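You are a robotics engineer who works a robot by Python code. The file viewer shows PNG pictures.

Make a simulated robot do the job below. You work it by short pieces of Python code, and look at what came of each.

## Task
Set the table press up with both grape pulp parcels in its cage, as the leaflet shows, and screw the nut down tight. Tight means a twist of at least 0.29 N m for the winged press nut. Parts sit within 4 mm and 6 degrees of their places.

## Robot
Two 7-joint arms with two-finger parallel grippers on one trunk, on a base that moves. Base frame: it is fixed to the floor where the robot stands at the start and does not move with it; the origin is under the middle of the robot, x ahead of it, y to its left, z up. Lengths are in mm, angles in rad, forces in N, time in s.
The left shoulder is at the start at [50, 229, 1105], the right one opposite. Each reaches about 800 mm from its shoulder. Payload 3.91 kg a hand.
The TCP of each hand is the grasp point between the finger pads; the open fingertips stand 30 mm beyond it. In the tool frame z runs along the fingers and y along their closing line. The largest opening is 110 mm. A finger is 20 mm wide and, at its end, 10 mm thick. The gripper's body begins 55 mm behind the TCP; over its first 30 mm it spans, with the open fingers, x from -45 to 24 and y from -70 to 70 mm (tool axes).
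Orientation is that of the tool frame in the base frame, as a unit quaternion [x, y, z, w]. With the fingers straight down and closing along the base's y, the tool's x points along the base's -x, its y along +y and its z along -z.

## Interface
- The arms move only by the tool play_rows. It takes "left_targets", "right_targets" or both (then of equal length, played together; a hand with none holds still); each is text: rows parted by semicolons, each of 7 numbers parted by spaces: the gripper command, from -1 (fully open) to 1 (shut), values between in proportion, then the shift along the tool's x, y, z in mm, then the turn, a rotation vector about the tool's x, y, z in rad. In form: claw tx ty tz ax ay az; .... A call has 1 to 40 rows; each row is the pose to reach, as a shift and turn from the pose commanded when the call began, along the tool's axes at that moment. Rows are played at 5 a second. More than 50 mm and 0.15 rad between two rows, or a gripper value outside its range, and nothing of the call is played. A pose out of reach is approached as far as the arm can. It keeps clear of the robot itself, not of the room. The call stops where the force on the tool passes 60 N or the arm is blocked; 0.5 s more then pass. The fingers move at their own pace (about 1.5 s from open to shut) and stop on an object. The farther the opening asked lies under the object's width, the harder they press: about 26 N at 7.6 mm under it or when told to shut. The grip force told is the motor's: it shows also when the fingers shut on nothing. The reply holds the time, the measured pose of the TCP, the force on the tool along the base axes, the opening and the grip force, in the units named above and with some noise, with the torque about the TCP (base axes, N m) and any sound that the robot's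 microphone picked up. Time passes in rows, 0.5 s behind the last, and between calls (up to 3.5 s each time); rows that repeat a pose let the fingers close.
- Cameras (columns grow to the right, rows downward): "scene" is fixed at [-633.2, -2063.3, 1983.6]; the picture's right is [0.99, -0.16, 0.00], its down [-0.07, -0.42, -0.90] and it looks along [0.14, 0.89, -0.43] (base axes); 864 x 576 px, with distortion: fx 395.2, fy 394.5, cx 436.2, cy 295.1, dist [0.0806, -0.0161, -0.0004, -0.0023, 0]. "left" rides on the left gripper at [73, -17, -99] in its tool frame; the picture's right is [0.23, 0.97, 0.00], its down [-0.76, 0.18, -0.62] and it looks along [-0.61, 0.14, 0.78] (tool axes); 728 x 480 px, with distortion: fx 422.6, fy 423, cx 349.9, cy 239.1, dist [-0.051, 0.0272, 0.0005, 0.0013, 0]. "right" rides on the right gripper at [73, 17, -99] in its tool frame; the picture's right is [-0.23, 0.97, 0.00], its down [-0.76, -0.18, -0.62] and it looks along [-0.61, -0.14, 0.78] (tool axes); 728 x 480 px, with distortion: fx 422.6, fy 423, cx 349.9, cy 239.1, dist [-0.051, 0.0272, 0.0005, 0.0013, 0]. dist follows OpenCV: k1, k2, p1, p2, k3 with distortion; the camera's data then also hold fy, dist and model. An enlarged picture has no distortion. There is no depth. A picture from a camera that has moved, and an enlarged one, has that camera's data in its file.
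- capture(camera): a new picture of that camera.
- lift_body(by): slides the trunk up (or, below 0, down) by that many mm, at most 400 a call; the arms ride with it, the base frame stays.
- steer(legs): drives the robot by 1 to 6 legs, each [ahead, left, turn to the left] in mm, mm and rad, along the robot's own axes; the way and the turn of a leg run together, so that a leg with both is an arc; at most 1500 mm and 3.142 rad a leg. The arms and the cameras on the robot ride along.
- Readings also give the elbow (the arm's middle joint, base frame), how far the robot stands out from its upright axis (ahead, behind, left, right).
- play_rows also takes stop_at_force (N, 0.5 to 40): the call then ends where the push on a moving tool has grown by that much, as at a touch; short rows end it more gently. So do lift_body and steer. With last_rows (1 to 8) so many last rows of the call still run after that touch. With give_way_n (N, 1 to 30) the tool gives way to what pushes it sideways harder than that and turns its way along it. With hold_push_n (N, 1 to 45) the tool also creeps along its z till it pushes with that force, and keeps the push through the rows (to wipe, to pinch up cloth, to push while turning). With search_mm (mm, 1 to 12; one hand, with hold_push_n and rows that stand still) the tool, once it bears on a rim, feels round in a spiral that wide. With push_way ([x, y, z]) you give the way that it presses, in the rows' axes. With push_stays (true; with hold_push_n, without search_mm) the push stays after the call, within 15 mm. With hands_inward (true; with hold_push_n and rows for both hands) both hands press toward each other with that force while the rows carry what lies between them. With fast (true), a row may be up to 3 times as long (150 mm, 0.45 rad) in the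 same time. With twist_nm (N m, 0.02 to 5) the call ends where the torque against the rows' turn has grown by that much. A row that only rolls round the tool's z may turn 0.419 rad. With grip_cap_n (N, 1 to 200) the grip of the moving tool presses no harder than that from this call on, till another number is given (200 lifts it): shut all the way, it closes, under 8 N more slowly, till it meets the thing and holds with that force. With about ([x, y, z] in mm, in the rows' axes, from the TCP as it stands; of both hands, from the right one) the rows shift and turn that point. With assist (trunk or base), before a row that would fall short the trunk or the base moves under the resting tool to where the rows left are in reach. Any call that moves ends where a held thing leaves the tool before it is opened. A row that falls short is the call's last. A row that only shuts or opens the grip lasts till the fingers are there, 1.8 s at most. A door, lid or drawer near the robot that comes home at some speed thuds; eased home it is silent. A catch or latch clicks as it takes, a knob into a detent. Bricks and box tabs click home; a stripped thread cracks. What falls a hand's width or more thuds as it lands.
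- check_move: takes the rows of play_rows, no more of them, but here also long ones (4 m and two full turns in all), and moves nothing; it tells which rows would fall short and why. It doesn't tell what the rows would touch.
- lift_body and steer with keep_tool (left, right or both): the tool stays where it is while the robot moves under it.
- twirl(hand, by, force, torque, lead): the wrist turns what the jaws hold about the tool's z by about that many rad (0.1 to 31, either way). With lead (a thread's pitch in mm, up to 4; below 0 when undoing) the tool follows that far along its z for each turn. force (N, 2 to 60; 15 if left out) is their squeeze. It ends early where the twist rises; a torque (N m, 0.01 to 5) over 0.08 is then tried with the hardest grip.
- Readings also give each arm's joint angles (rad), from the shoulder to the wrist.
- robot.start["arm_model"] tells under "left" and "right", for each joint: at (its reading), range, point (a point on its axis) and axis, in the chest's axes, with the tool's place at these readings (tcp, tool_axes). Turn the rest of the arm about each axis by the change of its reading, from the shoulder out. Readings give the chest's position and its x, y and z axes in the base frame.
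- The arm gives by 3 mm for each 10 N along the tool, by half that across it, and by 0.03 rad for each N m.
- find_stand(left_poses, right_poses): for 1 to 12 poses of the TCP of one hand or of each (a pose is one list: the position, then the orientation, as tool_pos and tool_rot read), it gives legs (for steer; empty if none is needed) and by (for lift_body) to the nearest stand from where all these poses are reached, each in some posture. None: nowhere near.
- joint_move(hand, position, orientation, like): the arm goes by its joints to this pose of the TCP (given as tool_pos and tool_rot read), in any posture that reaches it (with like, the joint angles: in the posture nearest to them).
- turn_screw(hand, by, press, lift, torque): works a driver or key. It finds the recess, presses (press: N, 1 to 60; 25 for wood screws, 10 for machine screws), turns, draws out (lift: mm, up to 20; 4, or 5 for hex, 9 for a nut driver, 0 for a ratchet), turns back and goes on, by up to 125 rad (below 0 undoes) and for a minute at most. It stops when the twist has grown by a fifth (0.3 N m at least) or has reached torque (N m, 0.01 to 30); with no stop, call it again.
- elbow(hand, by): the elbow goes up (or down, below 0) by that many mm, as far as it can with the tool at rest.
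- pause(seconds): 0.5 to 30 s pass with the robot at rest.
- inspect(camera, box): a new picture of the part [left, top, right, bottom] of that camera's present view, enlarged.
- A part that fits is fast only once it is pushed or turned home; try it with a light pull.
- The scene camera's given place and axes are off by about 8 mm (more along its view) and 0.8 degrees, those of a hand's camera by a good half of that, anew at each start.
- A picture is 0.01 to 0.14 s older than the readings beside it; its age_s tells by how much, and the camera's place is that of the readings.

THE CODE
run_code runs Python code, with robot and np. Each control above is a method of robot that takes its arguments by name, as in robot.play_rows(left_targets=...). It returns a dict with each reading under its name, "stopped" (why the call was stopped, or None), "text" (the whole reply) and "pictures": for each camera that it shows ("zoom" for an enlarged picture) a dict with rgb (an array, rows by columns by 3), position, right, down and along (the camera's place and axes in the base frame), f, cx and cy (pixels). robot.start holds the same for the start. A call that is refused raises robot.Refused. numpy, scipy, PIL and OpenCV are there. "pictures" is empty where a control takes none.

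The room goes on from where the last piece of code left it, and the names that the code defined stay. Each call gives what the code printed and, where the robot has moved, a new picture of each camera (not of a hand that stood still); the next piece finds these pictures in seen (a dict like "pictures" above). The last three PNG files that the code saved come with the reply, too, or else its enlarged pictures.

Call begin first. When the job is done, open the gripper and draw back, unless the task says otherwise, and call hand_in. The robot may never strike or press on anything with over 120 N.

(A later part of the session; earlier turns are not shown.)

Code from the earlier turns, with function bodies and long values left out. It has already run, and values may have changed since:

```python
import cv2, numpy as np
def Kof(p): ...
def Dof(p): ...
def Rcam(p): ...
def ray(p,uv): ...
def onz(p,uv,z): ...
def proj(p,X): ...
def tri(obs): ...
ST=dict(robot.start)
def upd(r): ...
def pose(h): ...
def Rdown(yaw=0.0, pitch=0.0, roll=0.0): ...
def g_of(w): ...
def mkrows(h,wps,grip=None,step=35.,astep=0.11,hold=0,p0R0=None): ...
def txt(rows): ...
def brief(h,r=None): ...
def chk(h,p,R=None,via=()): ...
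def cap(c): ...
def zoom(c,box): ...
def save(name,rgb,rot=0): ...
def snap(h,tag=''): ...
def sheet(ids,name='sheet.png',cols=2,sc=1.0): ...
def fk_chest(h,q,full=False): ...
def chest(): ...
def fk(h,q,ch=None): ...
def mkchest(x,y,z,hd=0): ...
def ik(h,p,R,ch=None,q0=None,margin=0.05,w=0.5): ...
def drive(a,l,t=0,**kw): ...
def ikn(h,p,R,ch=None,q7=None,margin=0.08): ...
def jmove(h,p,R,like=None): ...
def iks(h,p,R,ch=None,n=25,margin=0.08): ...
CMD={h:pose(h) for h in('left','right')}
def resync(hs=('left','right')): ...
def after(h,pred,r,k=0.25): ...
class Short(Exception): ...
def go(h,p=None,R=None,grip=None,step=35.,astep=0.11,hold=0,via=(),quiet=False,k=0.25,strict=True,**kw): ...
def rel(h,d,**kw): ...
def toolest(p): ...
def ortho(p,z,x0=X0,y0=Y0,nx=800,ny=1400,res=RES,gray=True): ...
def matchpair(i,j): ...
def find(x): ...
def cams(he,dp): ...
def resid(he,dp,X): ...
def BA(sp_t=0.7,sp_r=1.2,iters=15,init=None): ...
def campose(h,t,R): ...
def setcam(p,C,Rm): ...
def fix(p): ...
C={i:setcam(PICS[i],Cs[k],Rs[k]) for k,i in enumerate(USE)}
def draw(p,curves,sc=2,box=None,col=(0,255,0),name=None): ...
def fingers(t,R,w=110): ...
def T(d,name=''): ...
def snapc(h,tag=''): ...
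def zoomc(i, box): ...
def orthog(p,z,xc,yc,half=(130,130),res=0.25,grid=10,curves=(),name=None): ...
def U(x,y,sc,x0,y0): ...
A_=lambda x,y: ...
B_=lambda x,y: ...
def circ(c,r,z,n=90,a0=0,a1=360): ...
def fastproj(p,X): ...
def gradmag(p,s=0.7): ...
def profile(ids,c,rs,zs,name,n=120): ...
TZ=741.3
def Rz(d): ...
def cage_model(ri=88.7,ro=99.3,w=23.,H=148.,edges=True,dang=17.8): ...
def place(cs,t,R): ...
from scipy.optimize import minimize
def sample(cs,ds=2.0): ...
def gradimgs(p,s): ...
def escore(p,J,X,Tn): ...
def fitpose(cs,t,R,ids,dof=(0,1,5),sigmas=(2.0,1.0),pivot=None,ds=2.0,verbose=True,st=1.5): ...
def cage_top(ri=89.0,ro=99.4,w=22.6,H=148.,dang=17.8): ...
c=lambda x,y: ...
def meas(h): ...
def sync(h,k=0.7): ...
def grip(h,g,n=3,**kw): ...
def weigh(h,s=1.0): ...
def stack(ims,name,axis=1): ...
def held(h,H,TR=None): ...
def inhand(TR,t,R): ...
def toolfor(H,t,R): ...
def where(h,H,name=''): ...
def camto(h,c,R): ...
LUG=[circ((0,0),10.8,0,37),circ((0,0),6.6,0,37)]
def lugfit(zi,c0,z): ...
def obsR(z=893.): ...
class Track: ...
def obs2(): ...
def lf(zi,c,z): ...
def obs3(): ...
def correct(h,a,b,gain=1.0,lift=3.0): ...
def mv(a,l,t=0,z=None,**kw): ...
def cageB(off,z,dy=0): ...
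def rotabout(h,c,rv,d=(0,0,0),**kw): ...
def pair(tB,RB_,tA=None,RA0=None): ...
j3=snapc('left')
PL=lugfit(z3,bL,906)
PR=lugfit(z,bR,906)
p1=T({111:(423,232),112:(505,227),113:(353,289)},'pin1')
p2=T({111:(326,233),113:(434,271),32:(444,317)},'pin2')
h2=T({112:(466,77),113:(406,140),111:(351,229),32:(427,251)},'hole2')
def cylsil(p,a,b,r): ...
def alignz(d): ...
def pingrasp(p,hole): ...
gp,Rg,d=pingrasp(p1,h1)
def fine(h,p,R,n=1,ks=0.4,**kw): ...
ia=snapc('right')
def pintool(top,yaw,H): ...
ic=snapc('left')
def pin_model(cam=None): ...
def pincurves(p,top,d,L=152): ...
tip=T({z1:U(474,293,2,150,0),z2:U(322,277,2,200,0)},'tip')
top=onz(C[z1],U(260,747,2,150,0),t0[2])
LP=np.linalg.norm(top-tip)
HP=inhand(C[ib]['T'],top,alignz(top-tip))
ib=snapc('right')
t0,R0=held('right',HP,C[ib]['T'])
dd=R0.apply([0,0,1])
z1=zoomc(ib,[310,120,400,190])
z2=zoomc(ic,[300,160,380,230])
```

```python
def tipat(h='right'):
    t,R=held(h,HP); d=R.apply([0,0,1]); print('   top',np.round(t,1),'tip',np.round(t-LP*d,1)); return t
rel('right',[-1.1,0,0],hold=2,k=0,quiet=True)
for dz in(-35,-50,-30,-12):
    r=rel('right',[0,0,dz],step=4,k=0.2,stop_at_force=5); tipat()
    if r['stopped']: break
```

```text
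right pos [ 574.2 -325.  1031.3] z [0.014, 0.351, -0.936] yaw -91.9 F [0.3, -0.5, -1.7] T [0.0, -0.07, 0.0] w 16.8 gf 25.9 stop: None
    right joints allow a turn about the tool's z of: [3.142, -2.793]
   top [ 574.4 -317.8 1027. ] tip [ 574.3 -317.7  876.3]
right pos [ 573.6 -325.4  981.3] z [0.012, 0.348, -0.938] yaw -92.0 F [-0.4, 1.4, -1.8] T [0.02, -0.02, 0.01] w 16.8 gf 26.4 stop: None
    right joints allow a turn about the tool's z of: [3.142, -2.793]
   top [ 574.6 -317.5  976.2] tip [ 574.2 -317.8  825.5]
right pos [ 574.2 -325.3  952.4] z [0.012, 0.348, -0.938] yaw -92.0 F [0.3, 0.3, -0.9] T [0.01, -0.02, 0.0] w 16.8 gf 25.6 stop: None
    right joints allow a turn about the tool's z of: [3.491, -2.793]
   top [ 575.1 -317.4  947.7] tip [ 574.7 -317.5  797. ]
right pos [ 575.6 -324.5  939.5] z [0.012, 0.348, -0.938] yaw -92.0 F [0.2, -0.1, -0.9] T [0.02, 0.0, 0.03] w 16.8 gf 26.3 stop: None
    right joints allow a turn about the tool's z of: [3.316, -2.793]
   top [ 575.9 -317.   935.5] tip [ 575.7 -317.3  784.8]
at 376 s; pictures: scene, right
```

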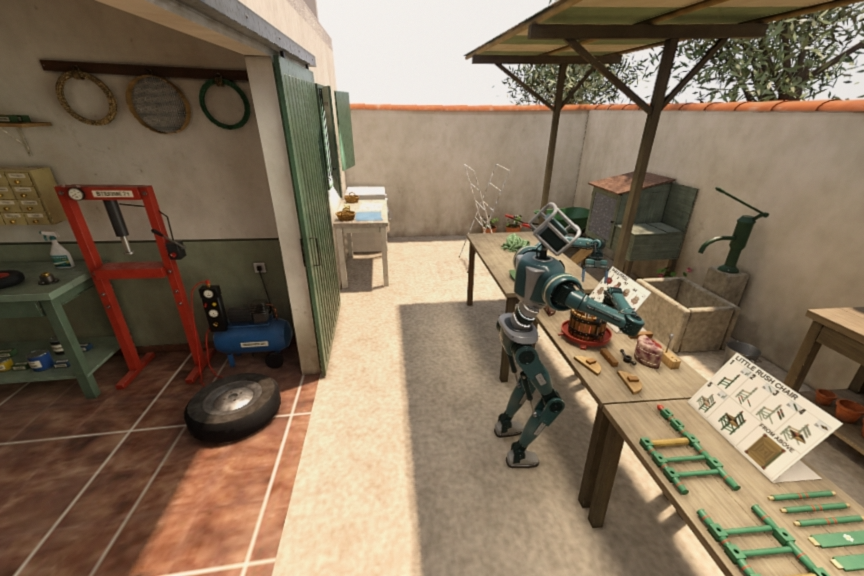

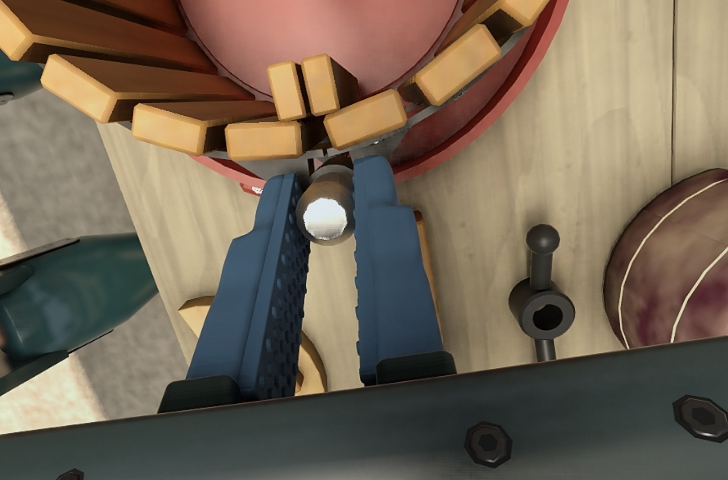

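```python
r=rel('right',[0,0,-9],step=1,k=0.2,stop_at_force=4); tipat()
grip('right',g_of(32),n=4); i=snapc('right')
p,R=CMD['right']
go('right',p-R.apply([0,0,45]),step=8,stop_at_force=5)
i2=snapc('right')
```

```text
right pos [ 574.4 -324.5  936.9] z [0.013, 0.349, -0.937] yaw -92.0 F [0.5, 0.6, -0.3] T [0.03, -0.01, 0.0] w 16.8 gf 26.3 stop: stopped in row 8 (right hand): the force on the tool changed by as much as was asked; the commanded pose now lies on the row's line, as far along as the tool got
    right joints allow a turn about the tool's z of: [3.316, -2.793] | stopped in row 8 (right hand): the force on the tool changed by as much as was asked; the commanded pose now lies on the row's line, as far along as the tool got
   top [ 575.5 -317.5  931.8] tip [ 575.4 -317.5  781.1]
right pos [ 575.1 -325.3  937.7] z [0.013, 0.349, -0.937] yaw -92.0 F [-0.1, -0.4, 0.3] T [0.02, 0.0, -0.03] w 31.8 gf 0.1 stop: None
    right joints allow a turn about the tool's z of: [3.316, -2.793]
right pos [ 574.3 -341.4  978. ] z [0.013, 0.349, -0.937] yaw -92.0 F [0.4, 0.0, -0.3] T [0.02, -0.01, -0.02] w 31.8 gf 0.2 stop: None
    right joints allow a turn about the tool's z of: [3.142, -2.793]
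at 381 s; pictures: scene, right
```

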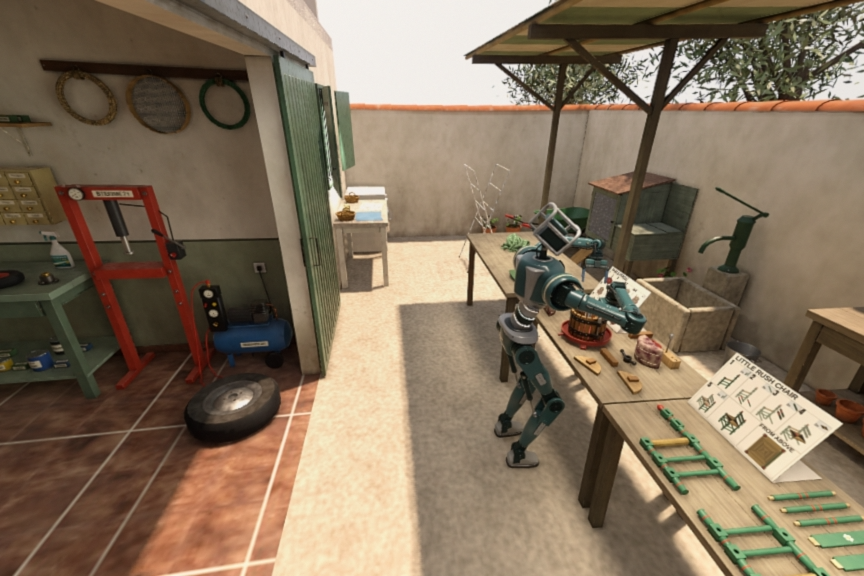

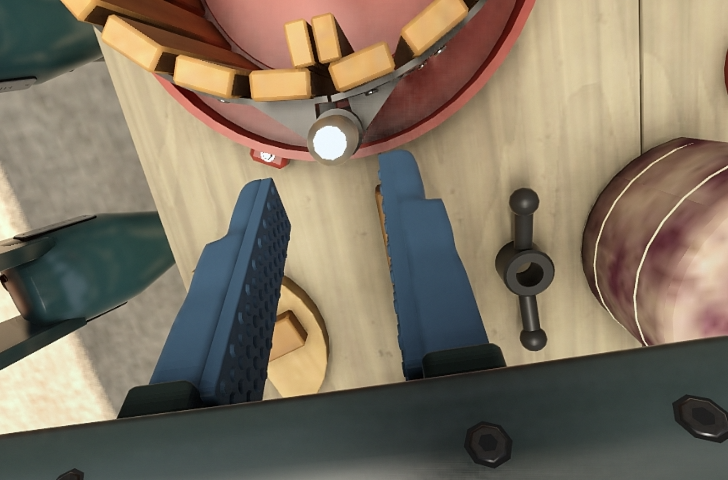

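```python
go('left',[600,40,1090],Rdown(260,20))
go('left',[575,95,1010],Rdown(265,20),hold=2)
go('right',[680,-420,1040],Rdown(230,-20))
gp,Rg,d=pingrasp(p2,h2)
go('right',gp+70*d,Rg,grip=g_of(34))
fine('right',gp+35*d,Rg,step=15)
fine('right',gp,Rg,step=8,stop_at_force=4)
i=snapc('right'); draw(C[i],pincurves(C[i],p2,d),2,(150,0,600,400),name='a.png')
```

```text
left pos [ 602.3   40.4 1089.5] z [-0.056, -0.335, -0.941] yaw -99.9 F [1.3, 0.4, 0.0] T [-0.03, 0.03, -0.06] w 109.7 gf 0.1 stop: None
    left joints allow a turn about the tool's z of: [5.061, -1.047]
left pos [ 574.2   97.1 1008.7] z [-0.028, -0.338, -0.941] yaw -95.1 F [0.6, -0.4, -0.6] T [-0.03, 0.04, 0.0] w 109.7 gf 0.0 stop: None
    left joints allow a turn about the tool's z of: [4.887, -1.047]
right pos [ 679.7 -420.5 1041.3] z [0.22, 0.261, -0.94] yaw -130.1 F [0.2, -0.1, -1.2] T [0.03, 0.01, -0.01] w 31.8 gf 0.1 stop: None
    right joints allow a turn about the tool's z of: [2.793, -3.142]
right pos [ 875.6 -481.5  975.2] z [0.314, 0.008, -0.949] yaw -179.8 F [-0.5, 0.3, 0.2] T [-0.01, 0.0, 0.0] w 33.7 gf 0.1 stop: None
    right joints allow a turn about the tool's z of: [2.618, -3.316]
right at [ 877.8 -479.3  938.9] err [ 0.4  0.6 -1. ] rot err deg [ 0.01 -0.18 -0.  ] F [0.8, 0.2, -0.6] w 33.7 None
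right at [ 878.2 -478.2  903.9] err [ 1.8  1.3 -1. ] rot err deg [-0.02 -0.11 -0.08] F [-0.5, -0.4, 0.5] w 33.7 None
at 391 s; pictures: scene, right, left, a.png
```

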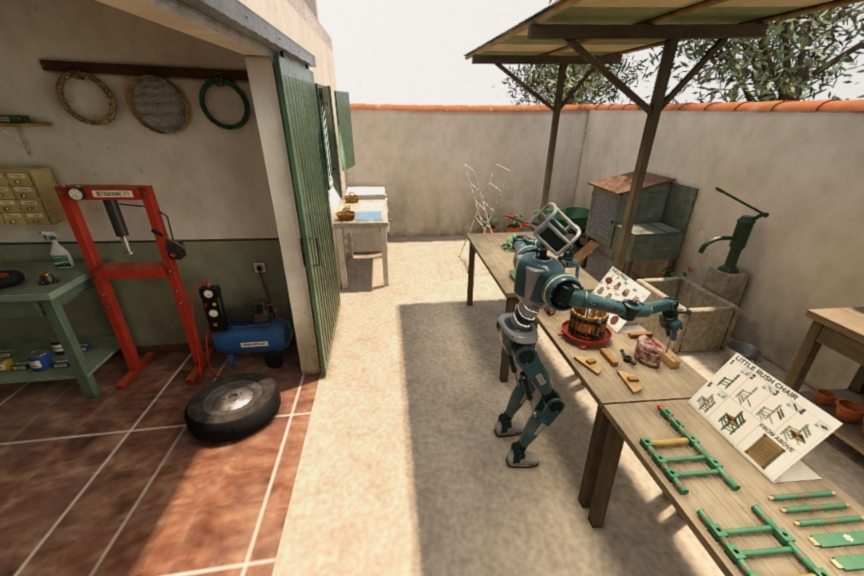

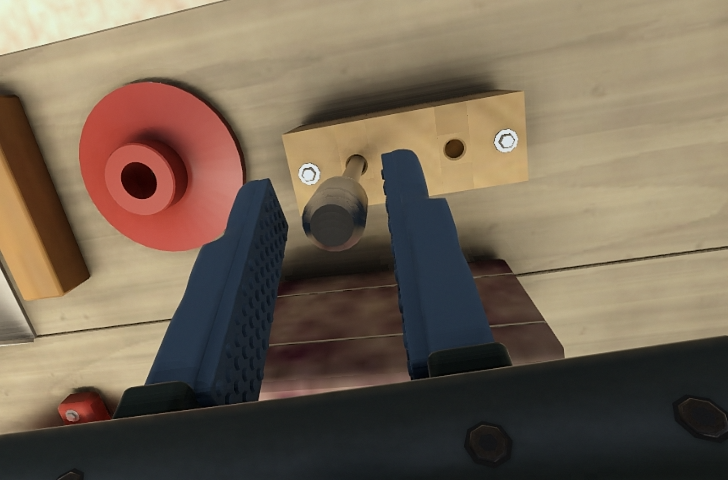

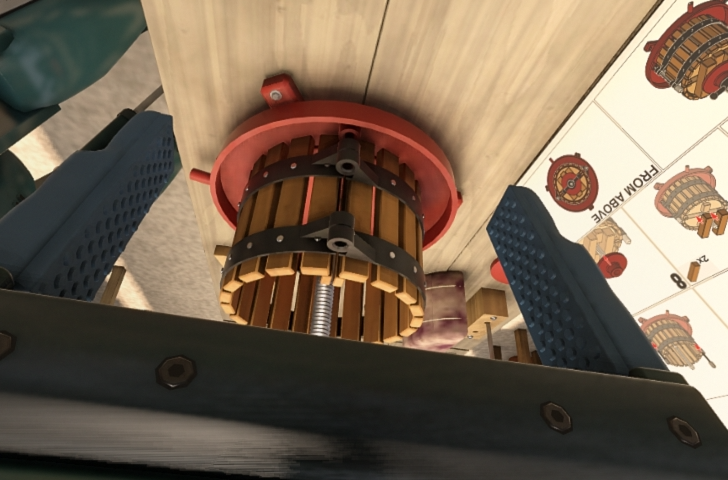

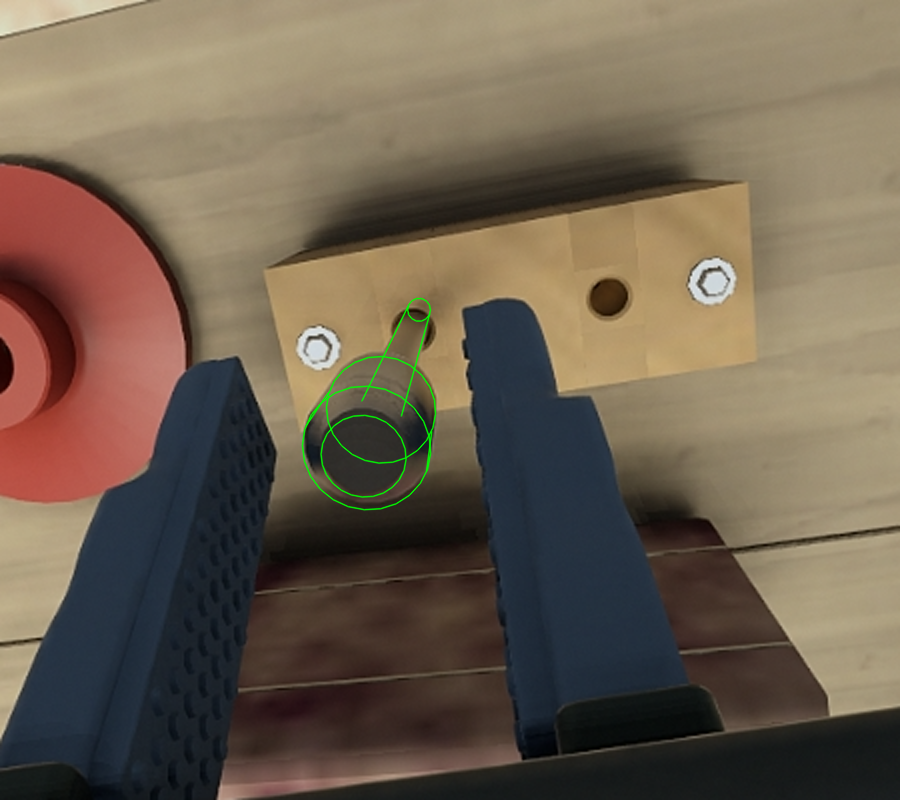

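```python
rel('right',[-1.2,-1,0.5],hold=2,quiet=True,k=0)
grip('right',g_of(23)); grip('right',1.0)
ia=snapc('right'); HP=inhand(C[ia]['T'],p2,alignz(d))
rel('right',70*d,step=6,stop_at_force=8); weigh('right')
rel('right',[0,0,125],step=20)
go('right',*pintool([720,-380,1110],225,HP))
go('right',*pintool([660,-200,1110],268,HP),step=25)
go('right',*pintool([650,-100,1110],268,HP),step=25)
go('right',*pintool([PL[0],PL[1],1085],268,HP),step=15,hold=3)
ib=snapc('right'); ic=snapc('left')
t0,R0=held('right',HP,C[ib]['T']); dd=R0.apply([0,0,1]); print(t0,dd)
z1=zoomc(ib,[290,110,410,250]); z2=zoomc(ic,[280,215,400,335])
stack([draw(C[z1],pincurves(C[z1],t0,dd,LP)+place(LUG,PL,Rz(0)),2,(150,0,600,479)),draw(C[z2],pincurves(C[z2],t0,dd,LP)+place(LUG,PL,Rz(0)),2,(200,0,500,479))],'a.png')
```

```text
right pos [ 875.7 -478.3  905.8] z [0.32, 0.012, -0.947] yaw 180.0 F [0.8, -0.1, 0.5] T [0.03, 0.01, -0.03] w 22.9 gf 0.1 stop: None
    right joints allow a turn about the tool's z of: [2.618, -3.316]
right pos [ 875.7 -478.3  905.8] z [0.32, 0.012, -0.947] yaw 180.0 F [0.0, 0.6, -0.2] T [-0.02, -0.02, 0.02] w 17.4 gf 26.1 stop: None
    right joints allow a turn about the tool's z of: [2.618, -3.316]
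right pos [ 876.4 -479.4  976.5] z [0.32, 0.012, -0.947] yaw 180.0 F [0.0, 0.3, -1.2] T [0.02, -0.01, -0.02] w 17.4 gf 25.5 stop: None
    right joints allow a turn about the tool's z of: [2.618, -3.316]
right mean F [0.13, -0.23, -0.9] T [0.01, -0.01, 0.0]
right pos [ 878.6 -479.8 1103.4] z [0.318, 0.012, -0.948] yaw 180.0 F [1.0, 0.5, -2.1] T [0.01, 0.0, 0.01] w 17.4 gf 26.1 stop: None
    right joints allow a turn about the tool's z of: [2.618, -3.316]
right pos [ 713.3 -383.4 1113.4] z [0.247, 0.243, -0.938] yaw -135.1 F [0.9, 0.3, -1.8] T [-0.01, 0.04, 0.01] w 17.4 gf 25.9 stop: None
    right joints allow a turn about the tool's z of: [2.793, -3.142]
right pos [ 658.7 -206.9 1113.8] z [0.011, 0.346, -0.938] yaw -92.1 F [-0.4, -0.6, -0.5] T [0.02, 0.0, 0.01] w 17.4 gf 25.7 stop: None
    right joints allow a turn about the tool's z of: [3.316, -2.618]
right pos [ 647.6 -106.2 1116. ] z [0.009, 0.345, -0.938] yaw -92.1 F [-0.6, 0.3, 0.2] T [0.01, 0.03, 0.0] w 17.2 gf 26.3 stop: None
    right joints allow a turn about the tool's z of: [3.142, -2.618]
right pos [ 582.4  -92.9 1089.7] z [0.008, 0.347, -0.938] yaw -92.1 F [0.2, -0.8, -0.3] T [-0.01, -0.02, -0.03] w 17.2 gf 26.1 stop: None
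    right joints allow a turn about the tool's z of: [2.967, -2.967]
[ 584.39  -85.4  1084.62] [ 0. -0.  1.]
at 407 s; pictures: scene, right, a.png
```

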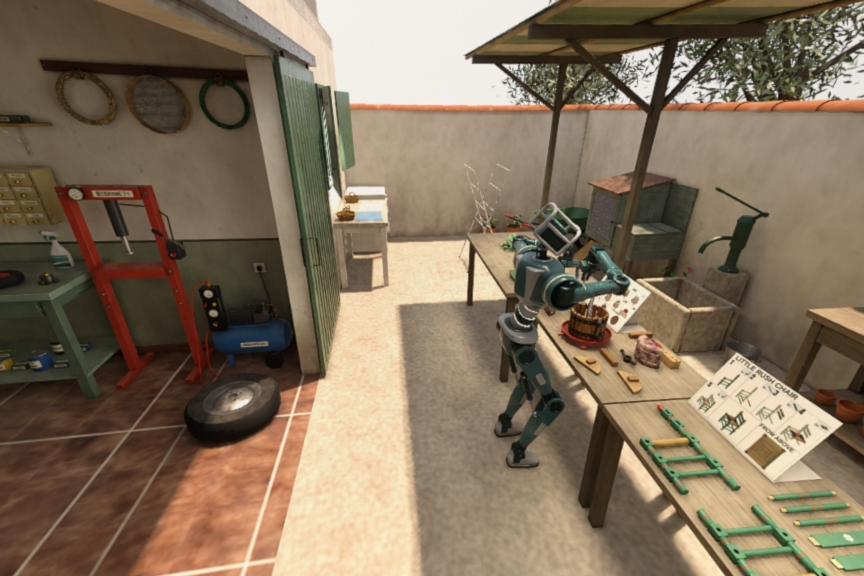

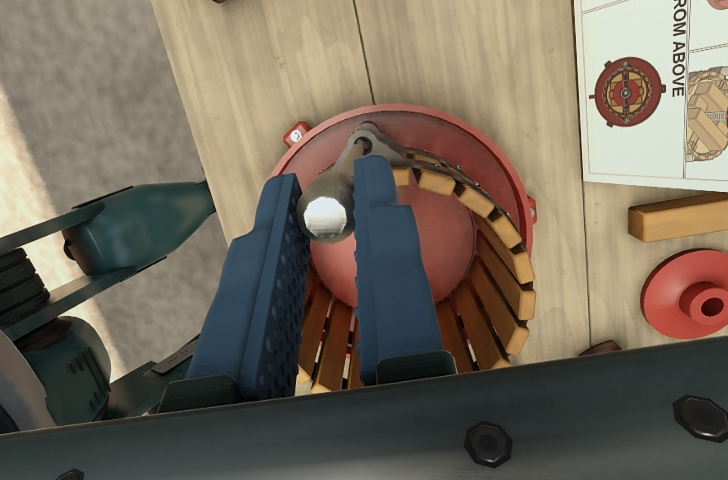

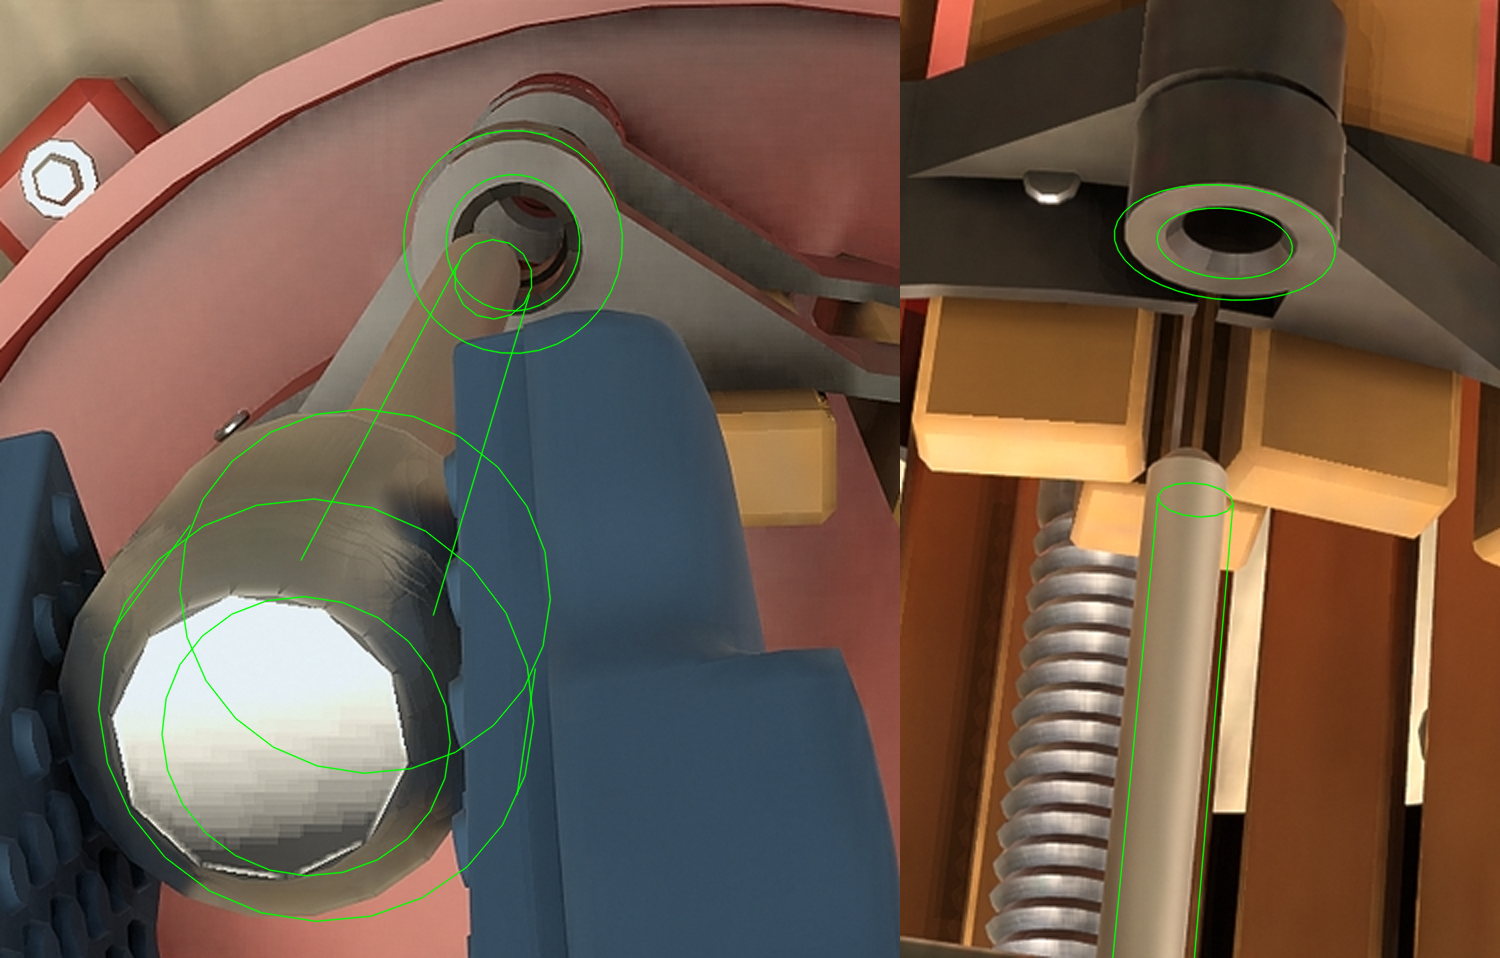

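```python
tip=T({z1:U(483,268,2,150,0),z2:U(286,465,2,200,0)},'tip')
top=onz(C[z1],U(260,737,2,150,0),t0[2]); print(top,np.linalg.norm(top-tip),(top-tip)/np.linalg.norm(top-tip))
LP=np.linalg.norm(top-tip)
HP=inhand(C[ib]['T'],top,alignz(top-tip))
fine('right',*pintool([PL[0]+0.2,PL[1]-0.6,906+LP+5],268,HP),step=8)
ib=snapc('right')
t0,R0=held('right',HP,C[ib]['T']); dd=R0.apply([0,0,1]); print(t0,dd,t0-LP*dd)
z1=zoomc(ib,[310,115,400,185]); z2=zoomc(ic,[300,215,380,285])
stack([draw(C[z1],pincurves(C[z1],t0,dd,LP)+place(LUG,PL,Rz(0)),1),draw(C[z2],pincurves(C[z2],t0,dd,LP)+place(LUG,PL,Rz(0)),1)],'a.png')
```

```text
tip [583.  -84.1 930.8] [0.2, 0.2]
[ 582.63  -84.94 1084.62] 153.77553703347667 [-0.   -0.01  1.  ]
right at [ 585.4  -91.7 1069.8] err [ 1.   1.2 -0.4] rot err deg [-0.27 -0.12 -0.19] F [-0.3, 0.1, -1.1] w 17.2 None
[ 585.67  -84.3  1064.36] [-0.  0.  1.] [586.   -85.02 910.59]
at 408 s; pictures: scene, right, a.png
```

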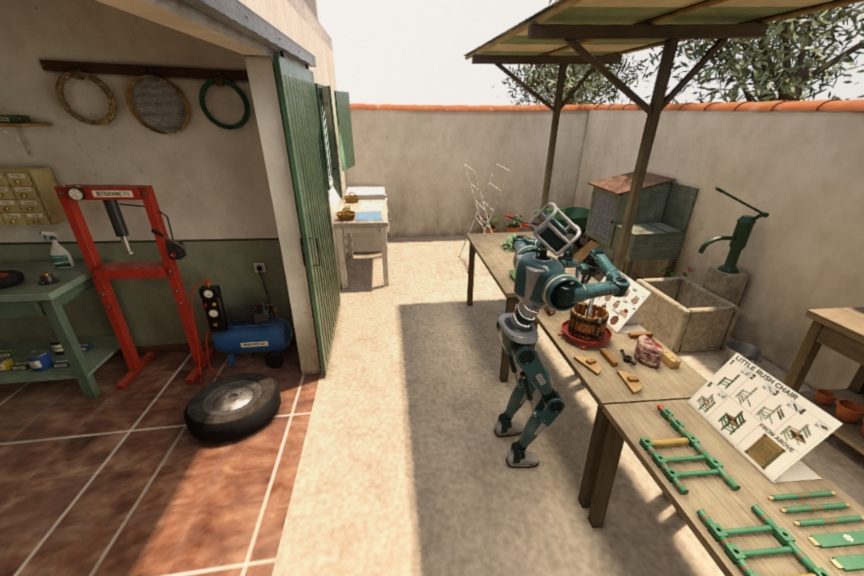

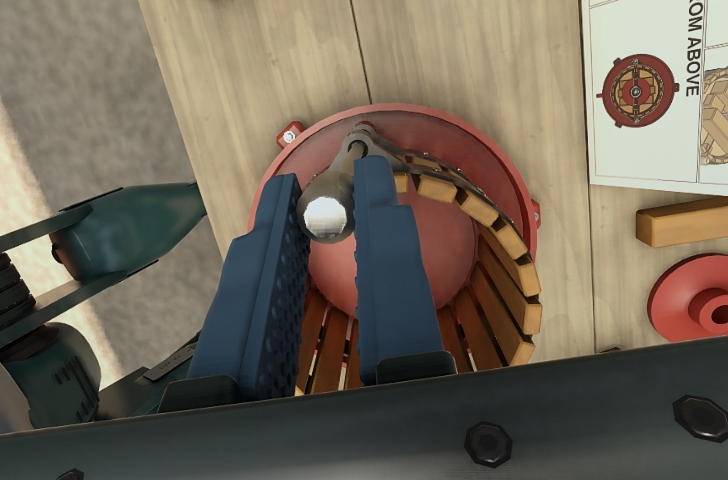

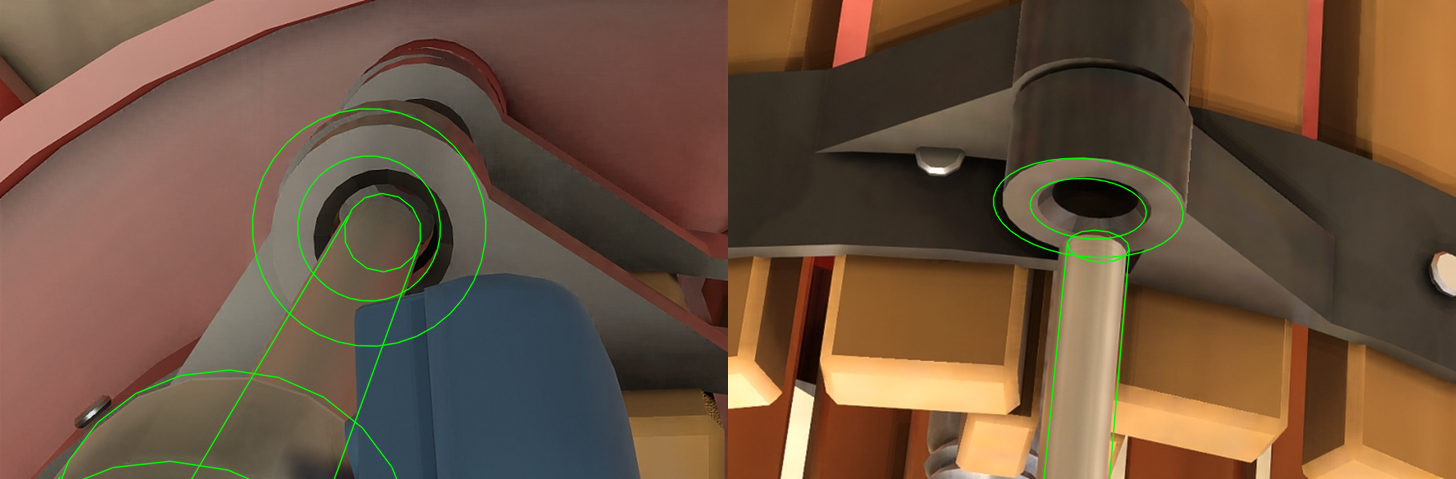

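```python
rel('right',[-0.3,-1.0,0],hold=2,k=0,quiet=True)
for dz in(-35,-50,-30,-13):
    r=rel('right',[0,0,dz],step=4,k=0.15,stop_at_force=5); tipat()
    if r['stopped']: break
else:
    r=rel('right',[0,0,-10],step=1,k=0.2,stop_at_force=4); tipat()
z2=zoomc(ic,[280,110,420,310])
```

```text
right pos [ 584.2  -94.3 1035.6] z [0.011, 0.338, -0.941] yaw -92.2 F [0.3, 0.3, -1.2] T [-0.02, -0.02, 0.0] w 17.2 gf 26.3 stop: None
    right joints allow a turn about the tool's z of: [3.142, -2.967]
   top [ 584.7  -86.2 1029.7] tip [585.2 -86.7 876. ]
right pos [583.5 -94.9 983.1] z [0.009, 0.337, -0.941] yaw -92.2 F [-0.6, 0.0, -1.6] T [0.04, 0.02, -0.04] w 17.2 gf 25.9 stop: None
    right joints allow a turn about the tool's z of: [3.142, -2.967]
   top [584.6 -86.7 978.5] tip [585.  -87.2 824.7]
right pos [585.2 -93.6 954.8] z [0.009, 0.337, -0.941] yaw -92.2 F [-0.4, -0.3, -1.2] T [0.01, 0.02, 0.0] w 17.2 gf 26.3 stop: None
    right joints allow a turn about the tool's z of: [3.142, -2.967]
   top [586.  -86.2 949.4] tip [586.3 -86.8 795.6]
right pos [586.4 -92.9 942.7] z [0.004, 0.34, -0.94] yaw -92.1 F [-1.1, -0.2, -1.1] T [0.05, 0.11, 0.02] w 17.2 gf 25.6 stop: None
    right joints allow a turn about the tool's z of: [3.316, -2.967]
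   top [587.1 -86.3 936.8] tip [586.6 -86.6 783.1]
right pos [585.6 -93.7 937.9] z [0.012, 0.34, -0.94] yaw -92.2 F [-0.6, -0.4, 1.3] T [0.02, 0.07, -0.03] w 17.2 gf 25.9 stop: stopped in row 8 (right hand): the force on the tool changed by as much as was asked; the commanded pose now lies on the row's line, as far along as the tool got
    right joints allow a turn about the tool's z of: [3.316, -2.967] | stopped in row 8 (right hand): the force on the tool changed by as much as was asked; the commanded pose now lies on the row's line, as far along as the tool got
   top [586.  -85.4 932.1] tip [586.6 -85.8 778.3]
at 419 s; pictures: scene, right, 559_zoom.png
```

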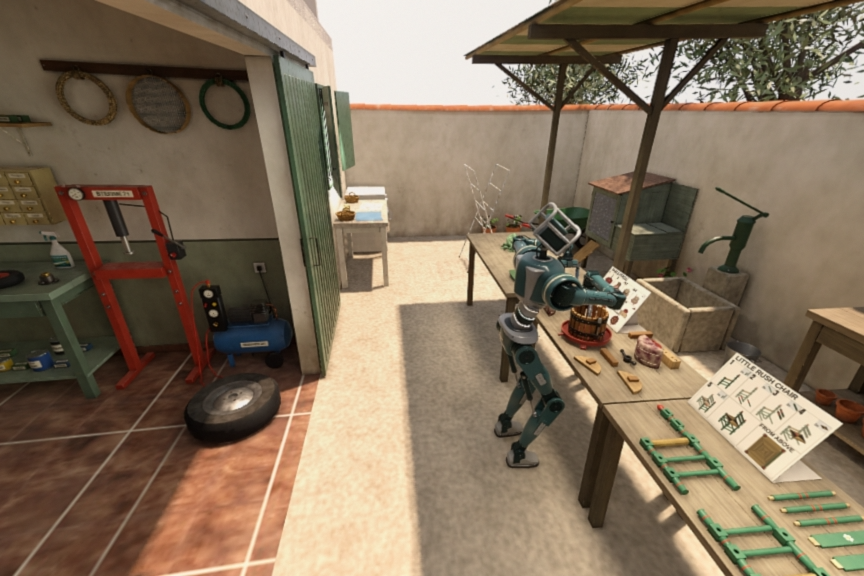

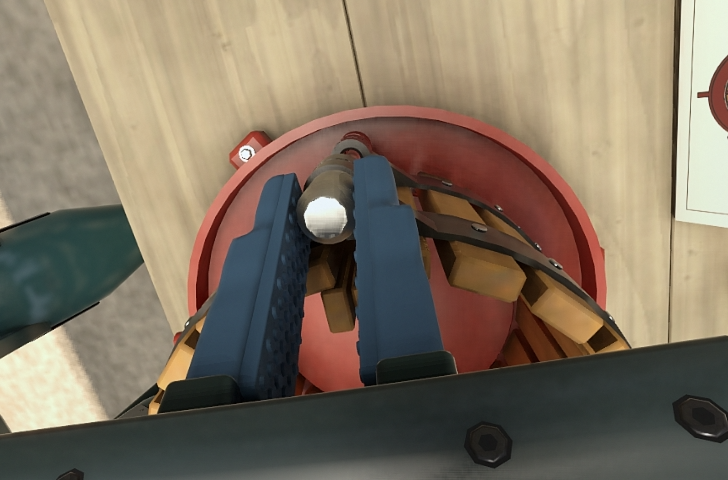

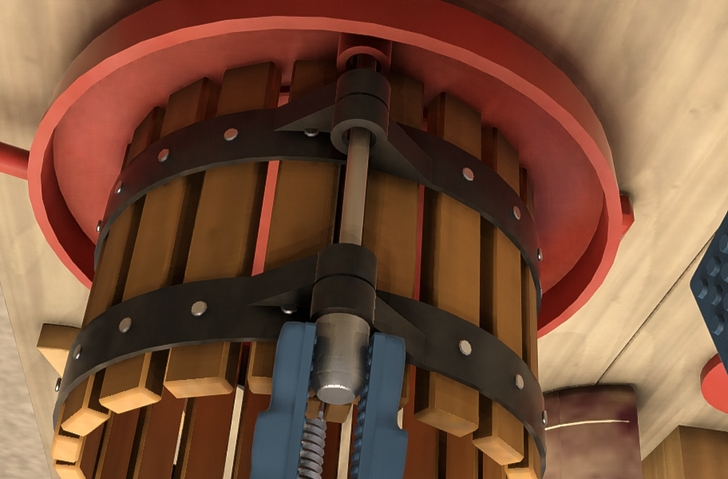

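```python
grip('right',g_of(32),n=4)
rel('right',[0,5,45],step=8,stop_at_force=5)
go('right',[590,-110,1090],None,step=25)
go('right',[620,-440,1090],Rdown(-90,0),grip=-1)
def seg(Rr,d,z,n=31):
    a=np.degrees(np.arccos(d/Rr)); c=circ((0,0),Rr,z,n,-a,a); return np.vstack([c,c[:1]])
def parcel_model(Rr=85,d=15,H=110,ch=4): return [seg(Rr,d,H-ch),seg(Rr-ch,d+ch,H)]
def fitparam(fun,x0,ids,sigmas=(3,1.5,0.8),st=None):
    x=np.array(x0,float); st=np.ones(len(x)) if st is None else np.array(st,float)
    for s in sigmas:
        Js=[gradimgs(C[i],s) for i in ids]
        def f(x):
            cs=fun(x); P=np.vstack([(c[:-1]*(1-w)+c[1:]*w) for c in cs for w in(0.25,0.75)]); Tn=np.vstack([(c[1:]-c[:-1]) for c in cs for w in (0,1)]); Tn/=np.linalg.norm(Tn,axis=1,keepdims=True)+1e-9
            return -sum(escore(C[i],J,P,Tn) for i,J in zip(ids,Js))/len(ids)
        o=minimize(f,x,method='Nelder-Mead',options=dict(initial_simplex=np.vstack([x,x+np.diag(st)*s/2]),xatol=0.03,fatol=1e-5,maxfev=1500,adaptive=True)); x=o.x
    print(np.round(x,2),'score %.3f'%-o.fun); return x
def dens(c,n=12): return np.vstack([np.linspace(a,b,n,endpoint=False) for a,b in zip(c[:-1],c[1:])]+[c[-1:]])
def segd(Rr,d,z):
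    a=np.degrees(np.arccos(d/Rr)); c=circ((0,0),Rr,z,31,-a,a); return [c,dens(c[[0,-1]],20)]
fun=lambda x: place(segd(x[3],x[4],x[5]),[x[0],x[1],TZ],Rz(x[2]))
xB=fitparam(fun,[813,-473,184-360+352,85,15,106],[18,19,20,31,32,112,113])
xA=fitparam(fun,[465,153,-5,85,15,106],[0,2,14,36,j3,59])
stack([draw(C[112],fun(xB),2,(200,0,420,260)),draw(C[32],fun(xB),2,(300,60,540,220)),draw(C[2],fun(xA),2,(250,0,540,160))],'a.png')
```

```text
right pos [585.6 -93.8 937.9] z [0.012, 0.34, -0.94] yaw -92.2 F [-0.4, 0.2, -0.8] T [0.03, 0.0, 0.03] w 31.9 gf 0.1 stop: None
    right joints allow a turn about the tool's z of: [3.316, -2.967]
right pos [586.9 -89.1 982.2] z [0.012, 0.34, -0.94] yaw -92.2 F [-1.0, 0.2, 0.9] T [-0.02, -0.03, 0.0] w 31.9 gf 0.0 stop: None
    right joints allow a turn about the tool's z of: [3.142, -2.967]
right pos [ 590.  -112.8 1088.7] z [0.012, 0.34, -0.94] yaw -92.2 F [0.4, 0.0, 0.0] T [0.02, -0.05, -0.01] w 31.9 gf 0.1 stop: None
    right joints allow a turn about the tool's z of: [2.967, -2.967]
right pos [ 618.6 -439.8 1087.2] z [0.001, 0.001, -1.0] yaw -89.8 F [0.4, 0.8, 0.4] T [0.0, 0.0, 0.03] w 109.3 gf 0.1 stop: None
    right joints allow a turn about the tool's z of: [3.491, -2.443]
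[ 811.6  -472.85  175.88   79.62   16.71  115.74] score 0.408
[464.85 150.37  -5.29  81.95  18.66 115.5 ] score 0.322
at 427 s; pictures: scene, right, a.png
```

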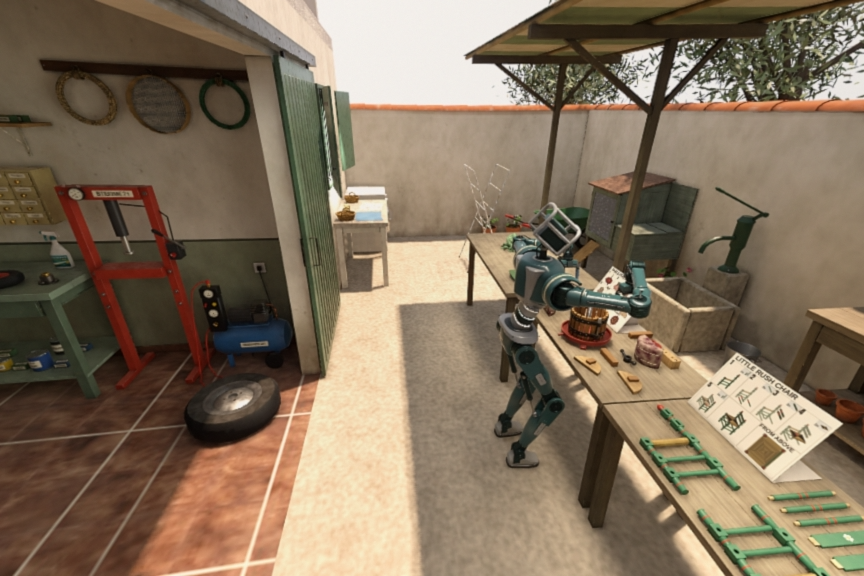

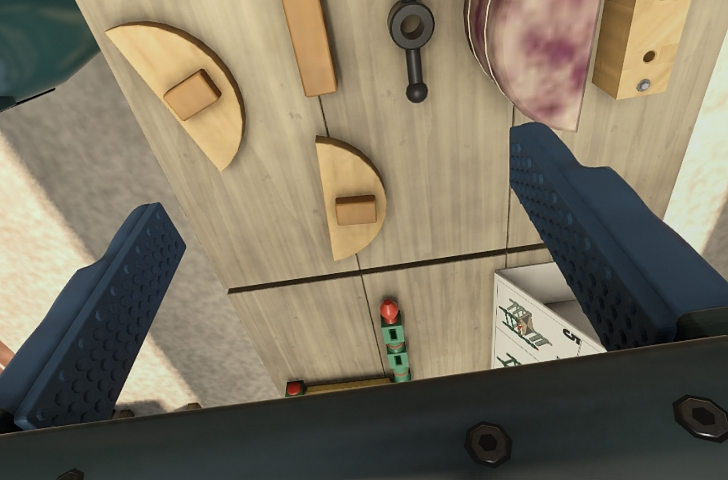

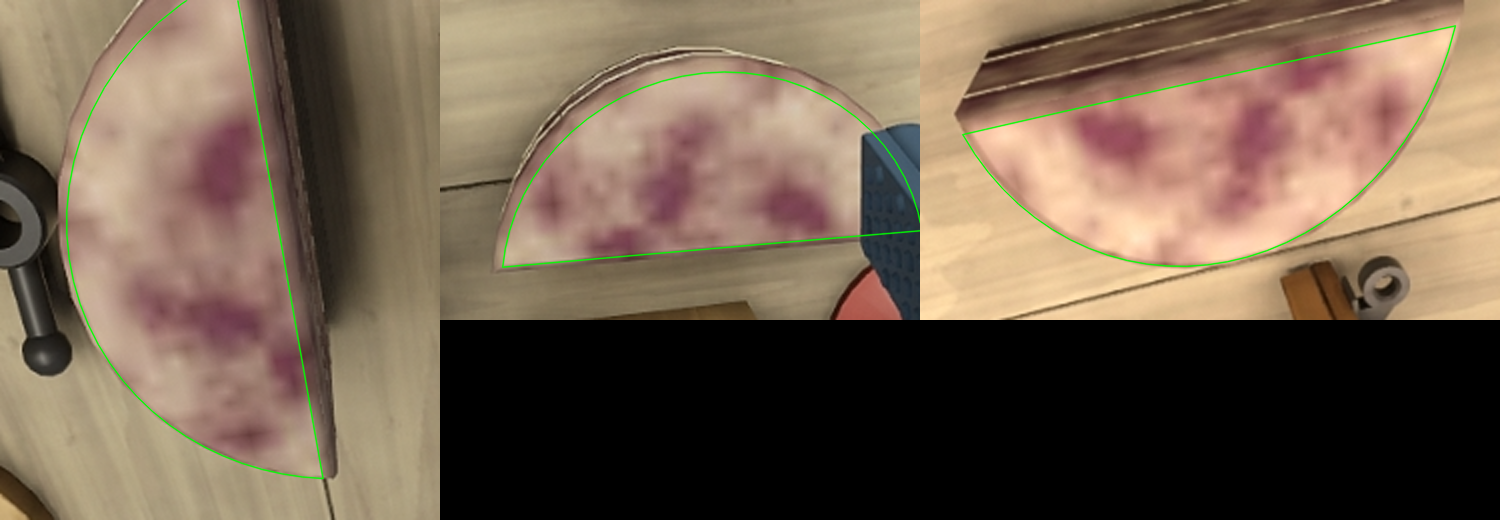

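```python
def parcel_cs(Rr=85,d=13.5,H=115.6,Hs=105): return segd(Rr,d,Hs)+segd(80.3,16.8,H)
PAR=parcel_cs()
funB=lambda x: place(segd(x[3],x[4],x[5])+segd(x[6],x[7],115.6),[x[0],x[1],TZ],Rz(x[2]))
xB=fitparam(funB,[812,-472.8,175.9,85,13.5,105,80,17],[18,19,20,31,32,112,113],sigmas=(1.2,0.7))
xA=fitparam(funB,[466,150.4,-5.3,85,13.5,105,80,17],[0,2,14,36,j3,59],sigmas=(1.2,0.7))
bot=lambda x: place(segd(x[3],x[4],0),[x[0],x[1],TZ],Rz(x[2]))
stack([draw(C[112],funB(xB)+bot(xB),3,(200,0,420,260)),draw(C[111],funB(xB)+bot(xB),3,(210,280,500,420))],'a.png')
stack([draw(C[32],funB(xB),4,(300,60,540,220)),draw(C[0],funB(xA),4,(360,0,610,140))],'b.png',0)
```

```text
[ 812.35 -472.71  175.78   84.49   13.19  109.5    80.18   17.41] score 0.405
[466.64 151.8   -5.34  84.31  12.59 109.07  79.79  16.97] score 0.318
at 427 s; pictures: a.png, b.png
```

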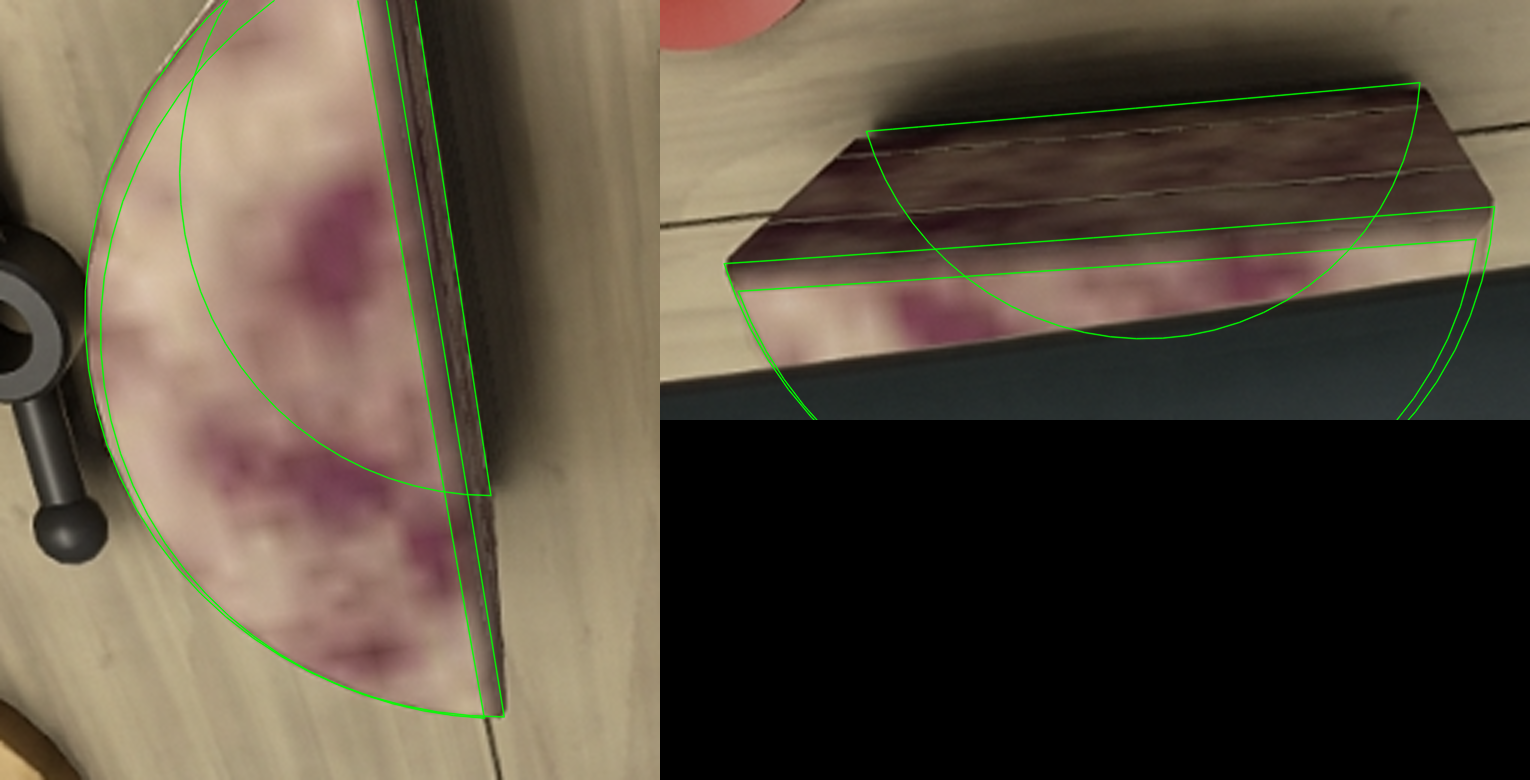

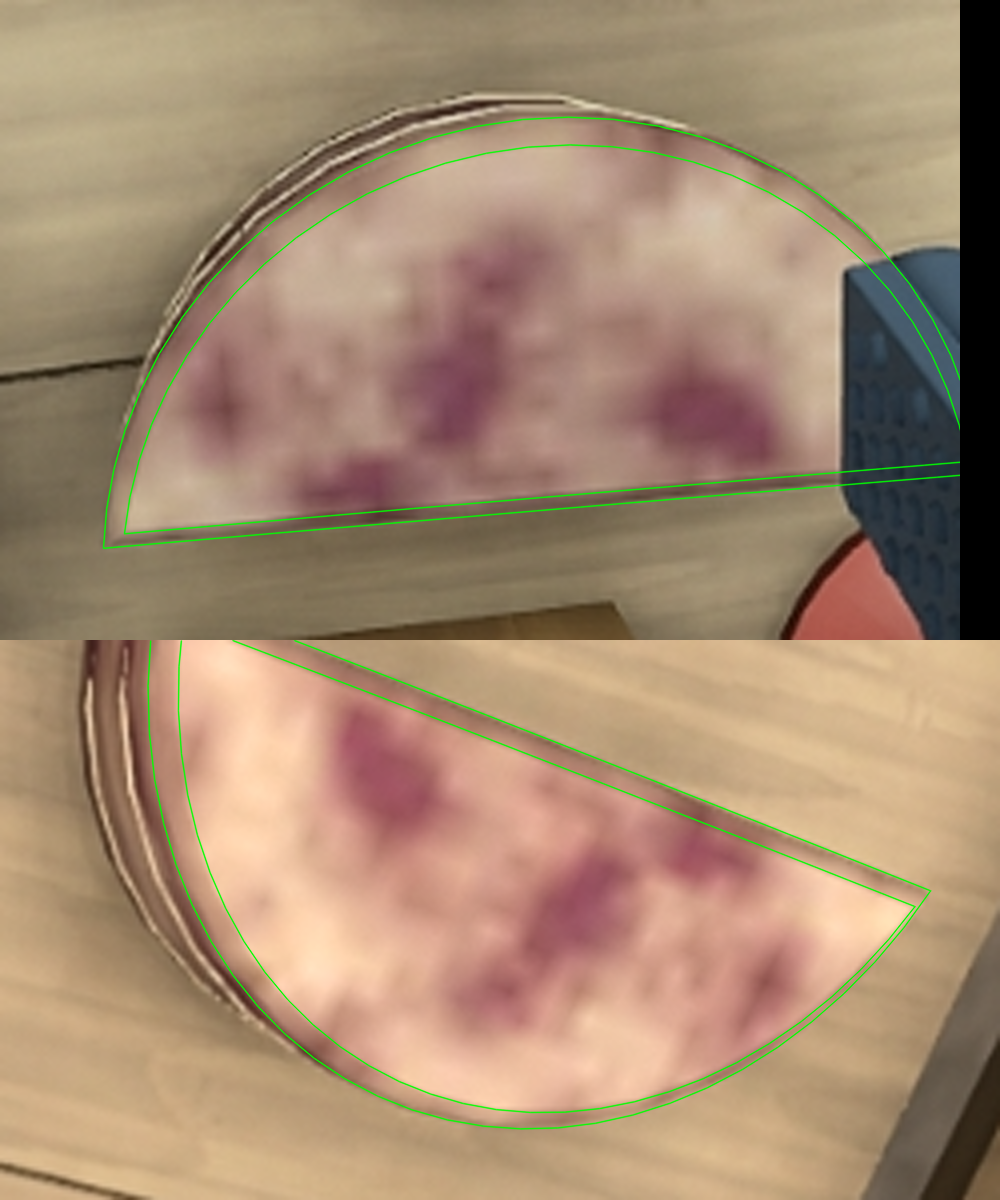

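```python
PA_t,PA_R=np.array([466.5,151.8,TZ]),Rz(-5.34); PB_t,PB_R=np.array([812.3,-472.7,TZ]),Rz(175.78)
PAR=segd(84.5,13,109.4)+segd(80.1,17.2,115.6)
def parcel_grasp(t,R,depth=19,s=23,lean=-10):
    Rl=Rdown(90,lean); tip=np.array([48.2,s,115.6-depth]); return t+R.apply(tip-Rl.apply([0,0,30])),R*Rl
gp,Rg=parcel_grasp(PA_t,PA_R); print(gp)
go('left',[560,130,1040],Rdown(175,0))
go('left',gp+[0,0,110],Rg,grip=g_of(100),hold=2); i=snapc('left')
PA_t,PA_R=fitpose(PAR,PA_t,PA_R,[i,0,2,36],sigmas=(1.5,0.8))
gp,Rg=parcel_grasp(PA_t,PA_R)
fine('left',gp+[0,0,35],Rg,step=15)
fine('left',gp,Rg,step=7,stop_at_force=4)
i=snapc('left'); draw(C[i],place(PAR,PA_t,PA_R),1,name='a.png')
```

```text
[517.12 175.4  867.44]
left pos [ 559.3  129.2 1040.1] z [-0.002, 0.006, -1.0] yaw 174.8 F [0.4, 0.6, 0.4] T [0.03, -0.01, 0.01] w 109.7 gf 0.0 stop: None
    left joints allow a turn about the tool's z of: [3.316, -2.443]
left pos [518.9 174.4 977.3] z [-0.015, -0.173, -0.985] yaw 84.6 F [0.5, 0.6, -0.3] T [-0.04, 0.0, -0.01] w 99.4 gf 0.1 stop: None
    left joints allow a turn about the tool's z of: [1.571, -4.363]
fit t [466.4 151.7 741.3] rpy [ 0.    0.   -5.31] score 0.376
left at [516.3 176.1 901.6] err [-0.7  0.8 -0.9] rot err deg [ 0.01 -0.07 -0.05] F [0.1, 1.0, 0.3] w 99.4 None
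left at [515.  175.9 867. ] err [-2.   0.6 -0.4] rot err deg [ 0.1  -0.02 -0.08] F [-0.5, -0.7, -0.8] w 99.4 None
at 437 s; pictures: scene, left, a.png
```

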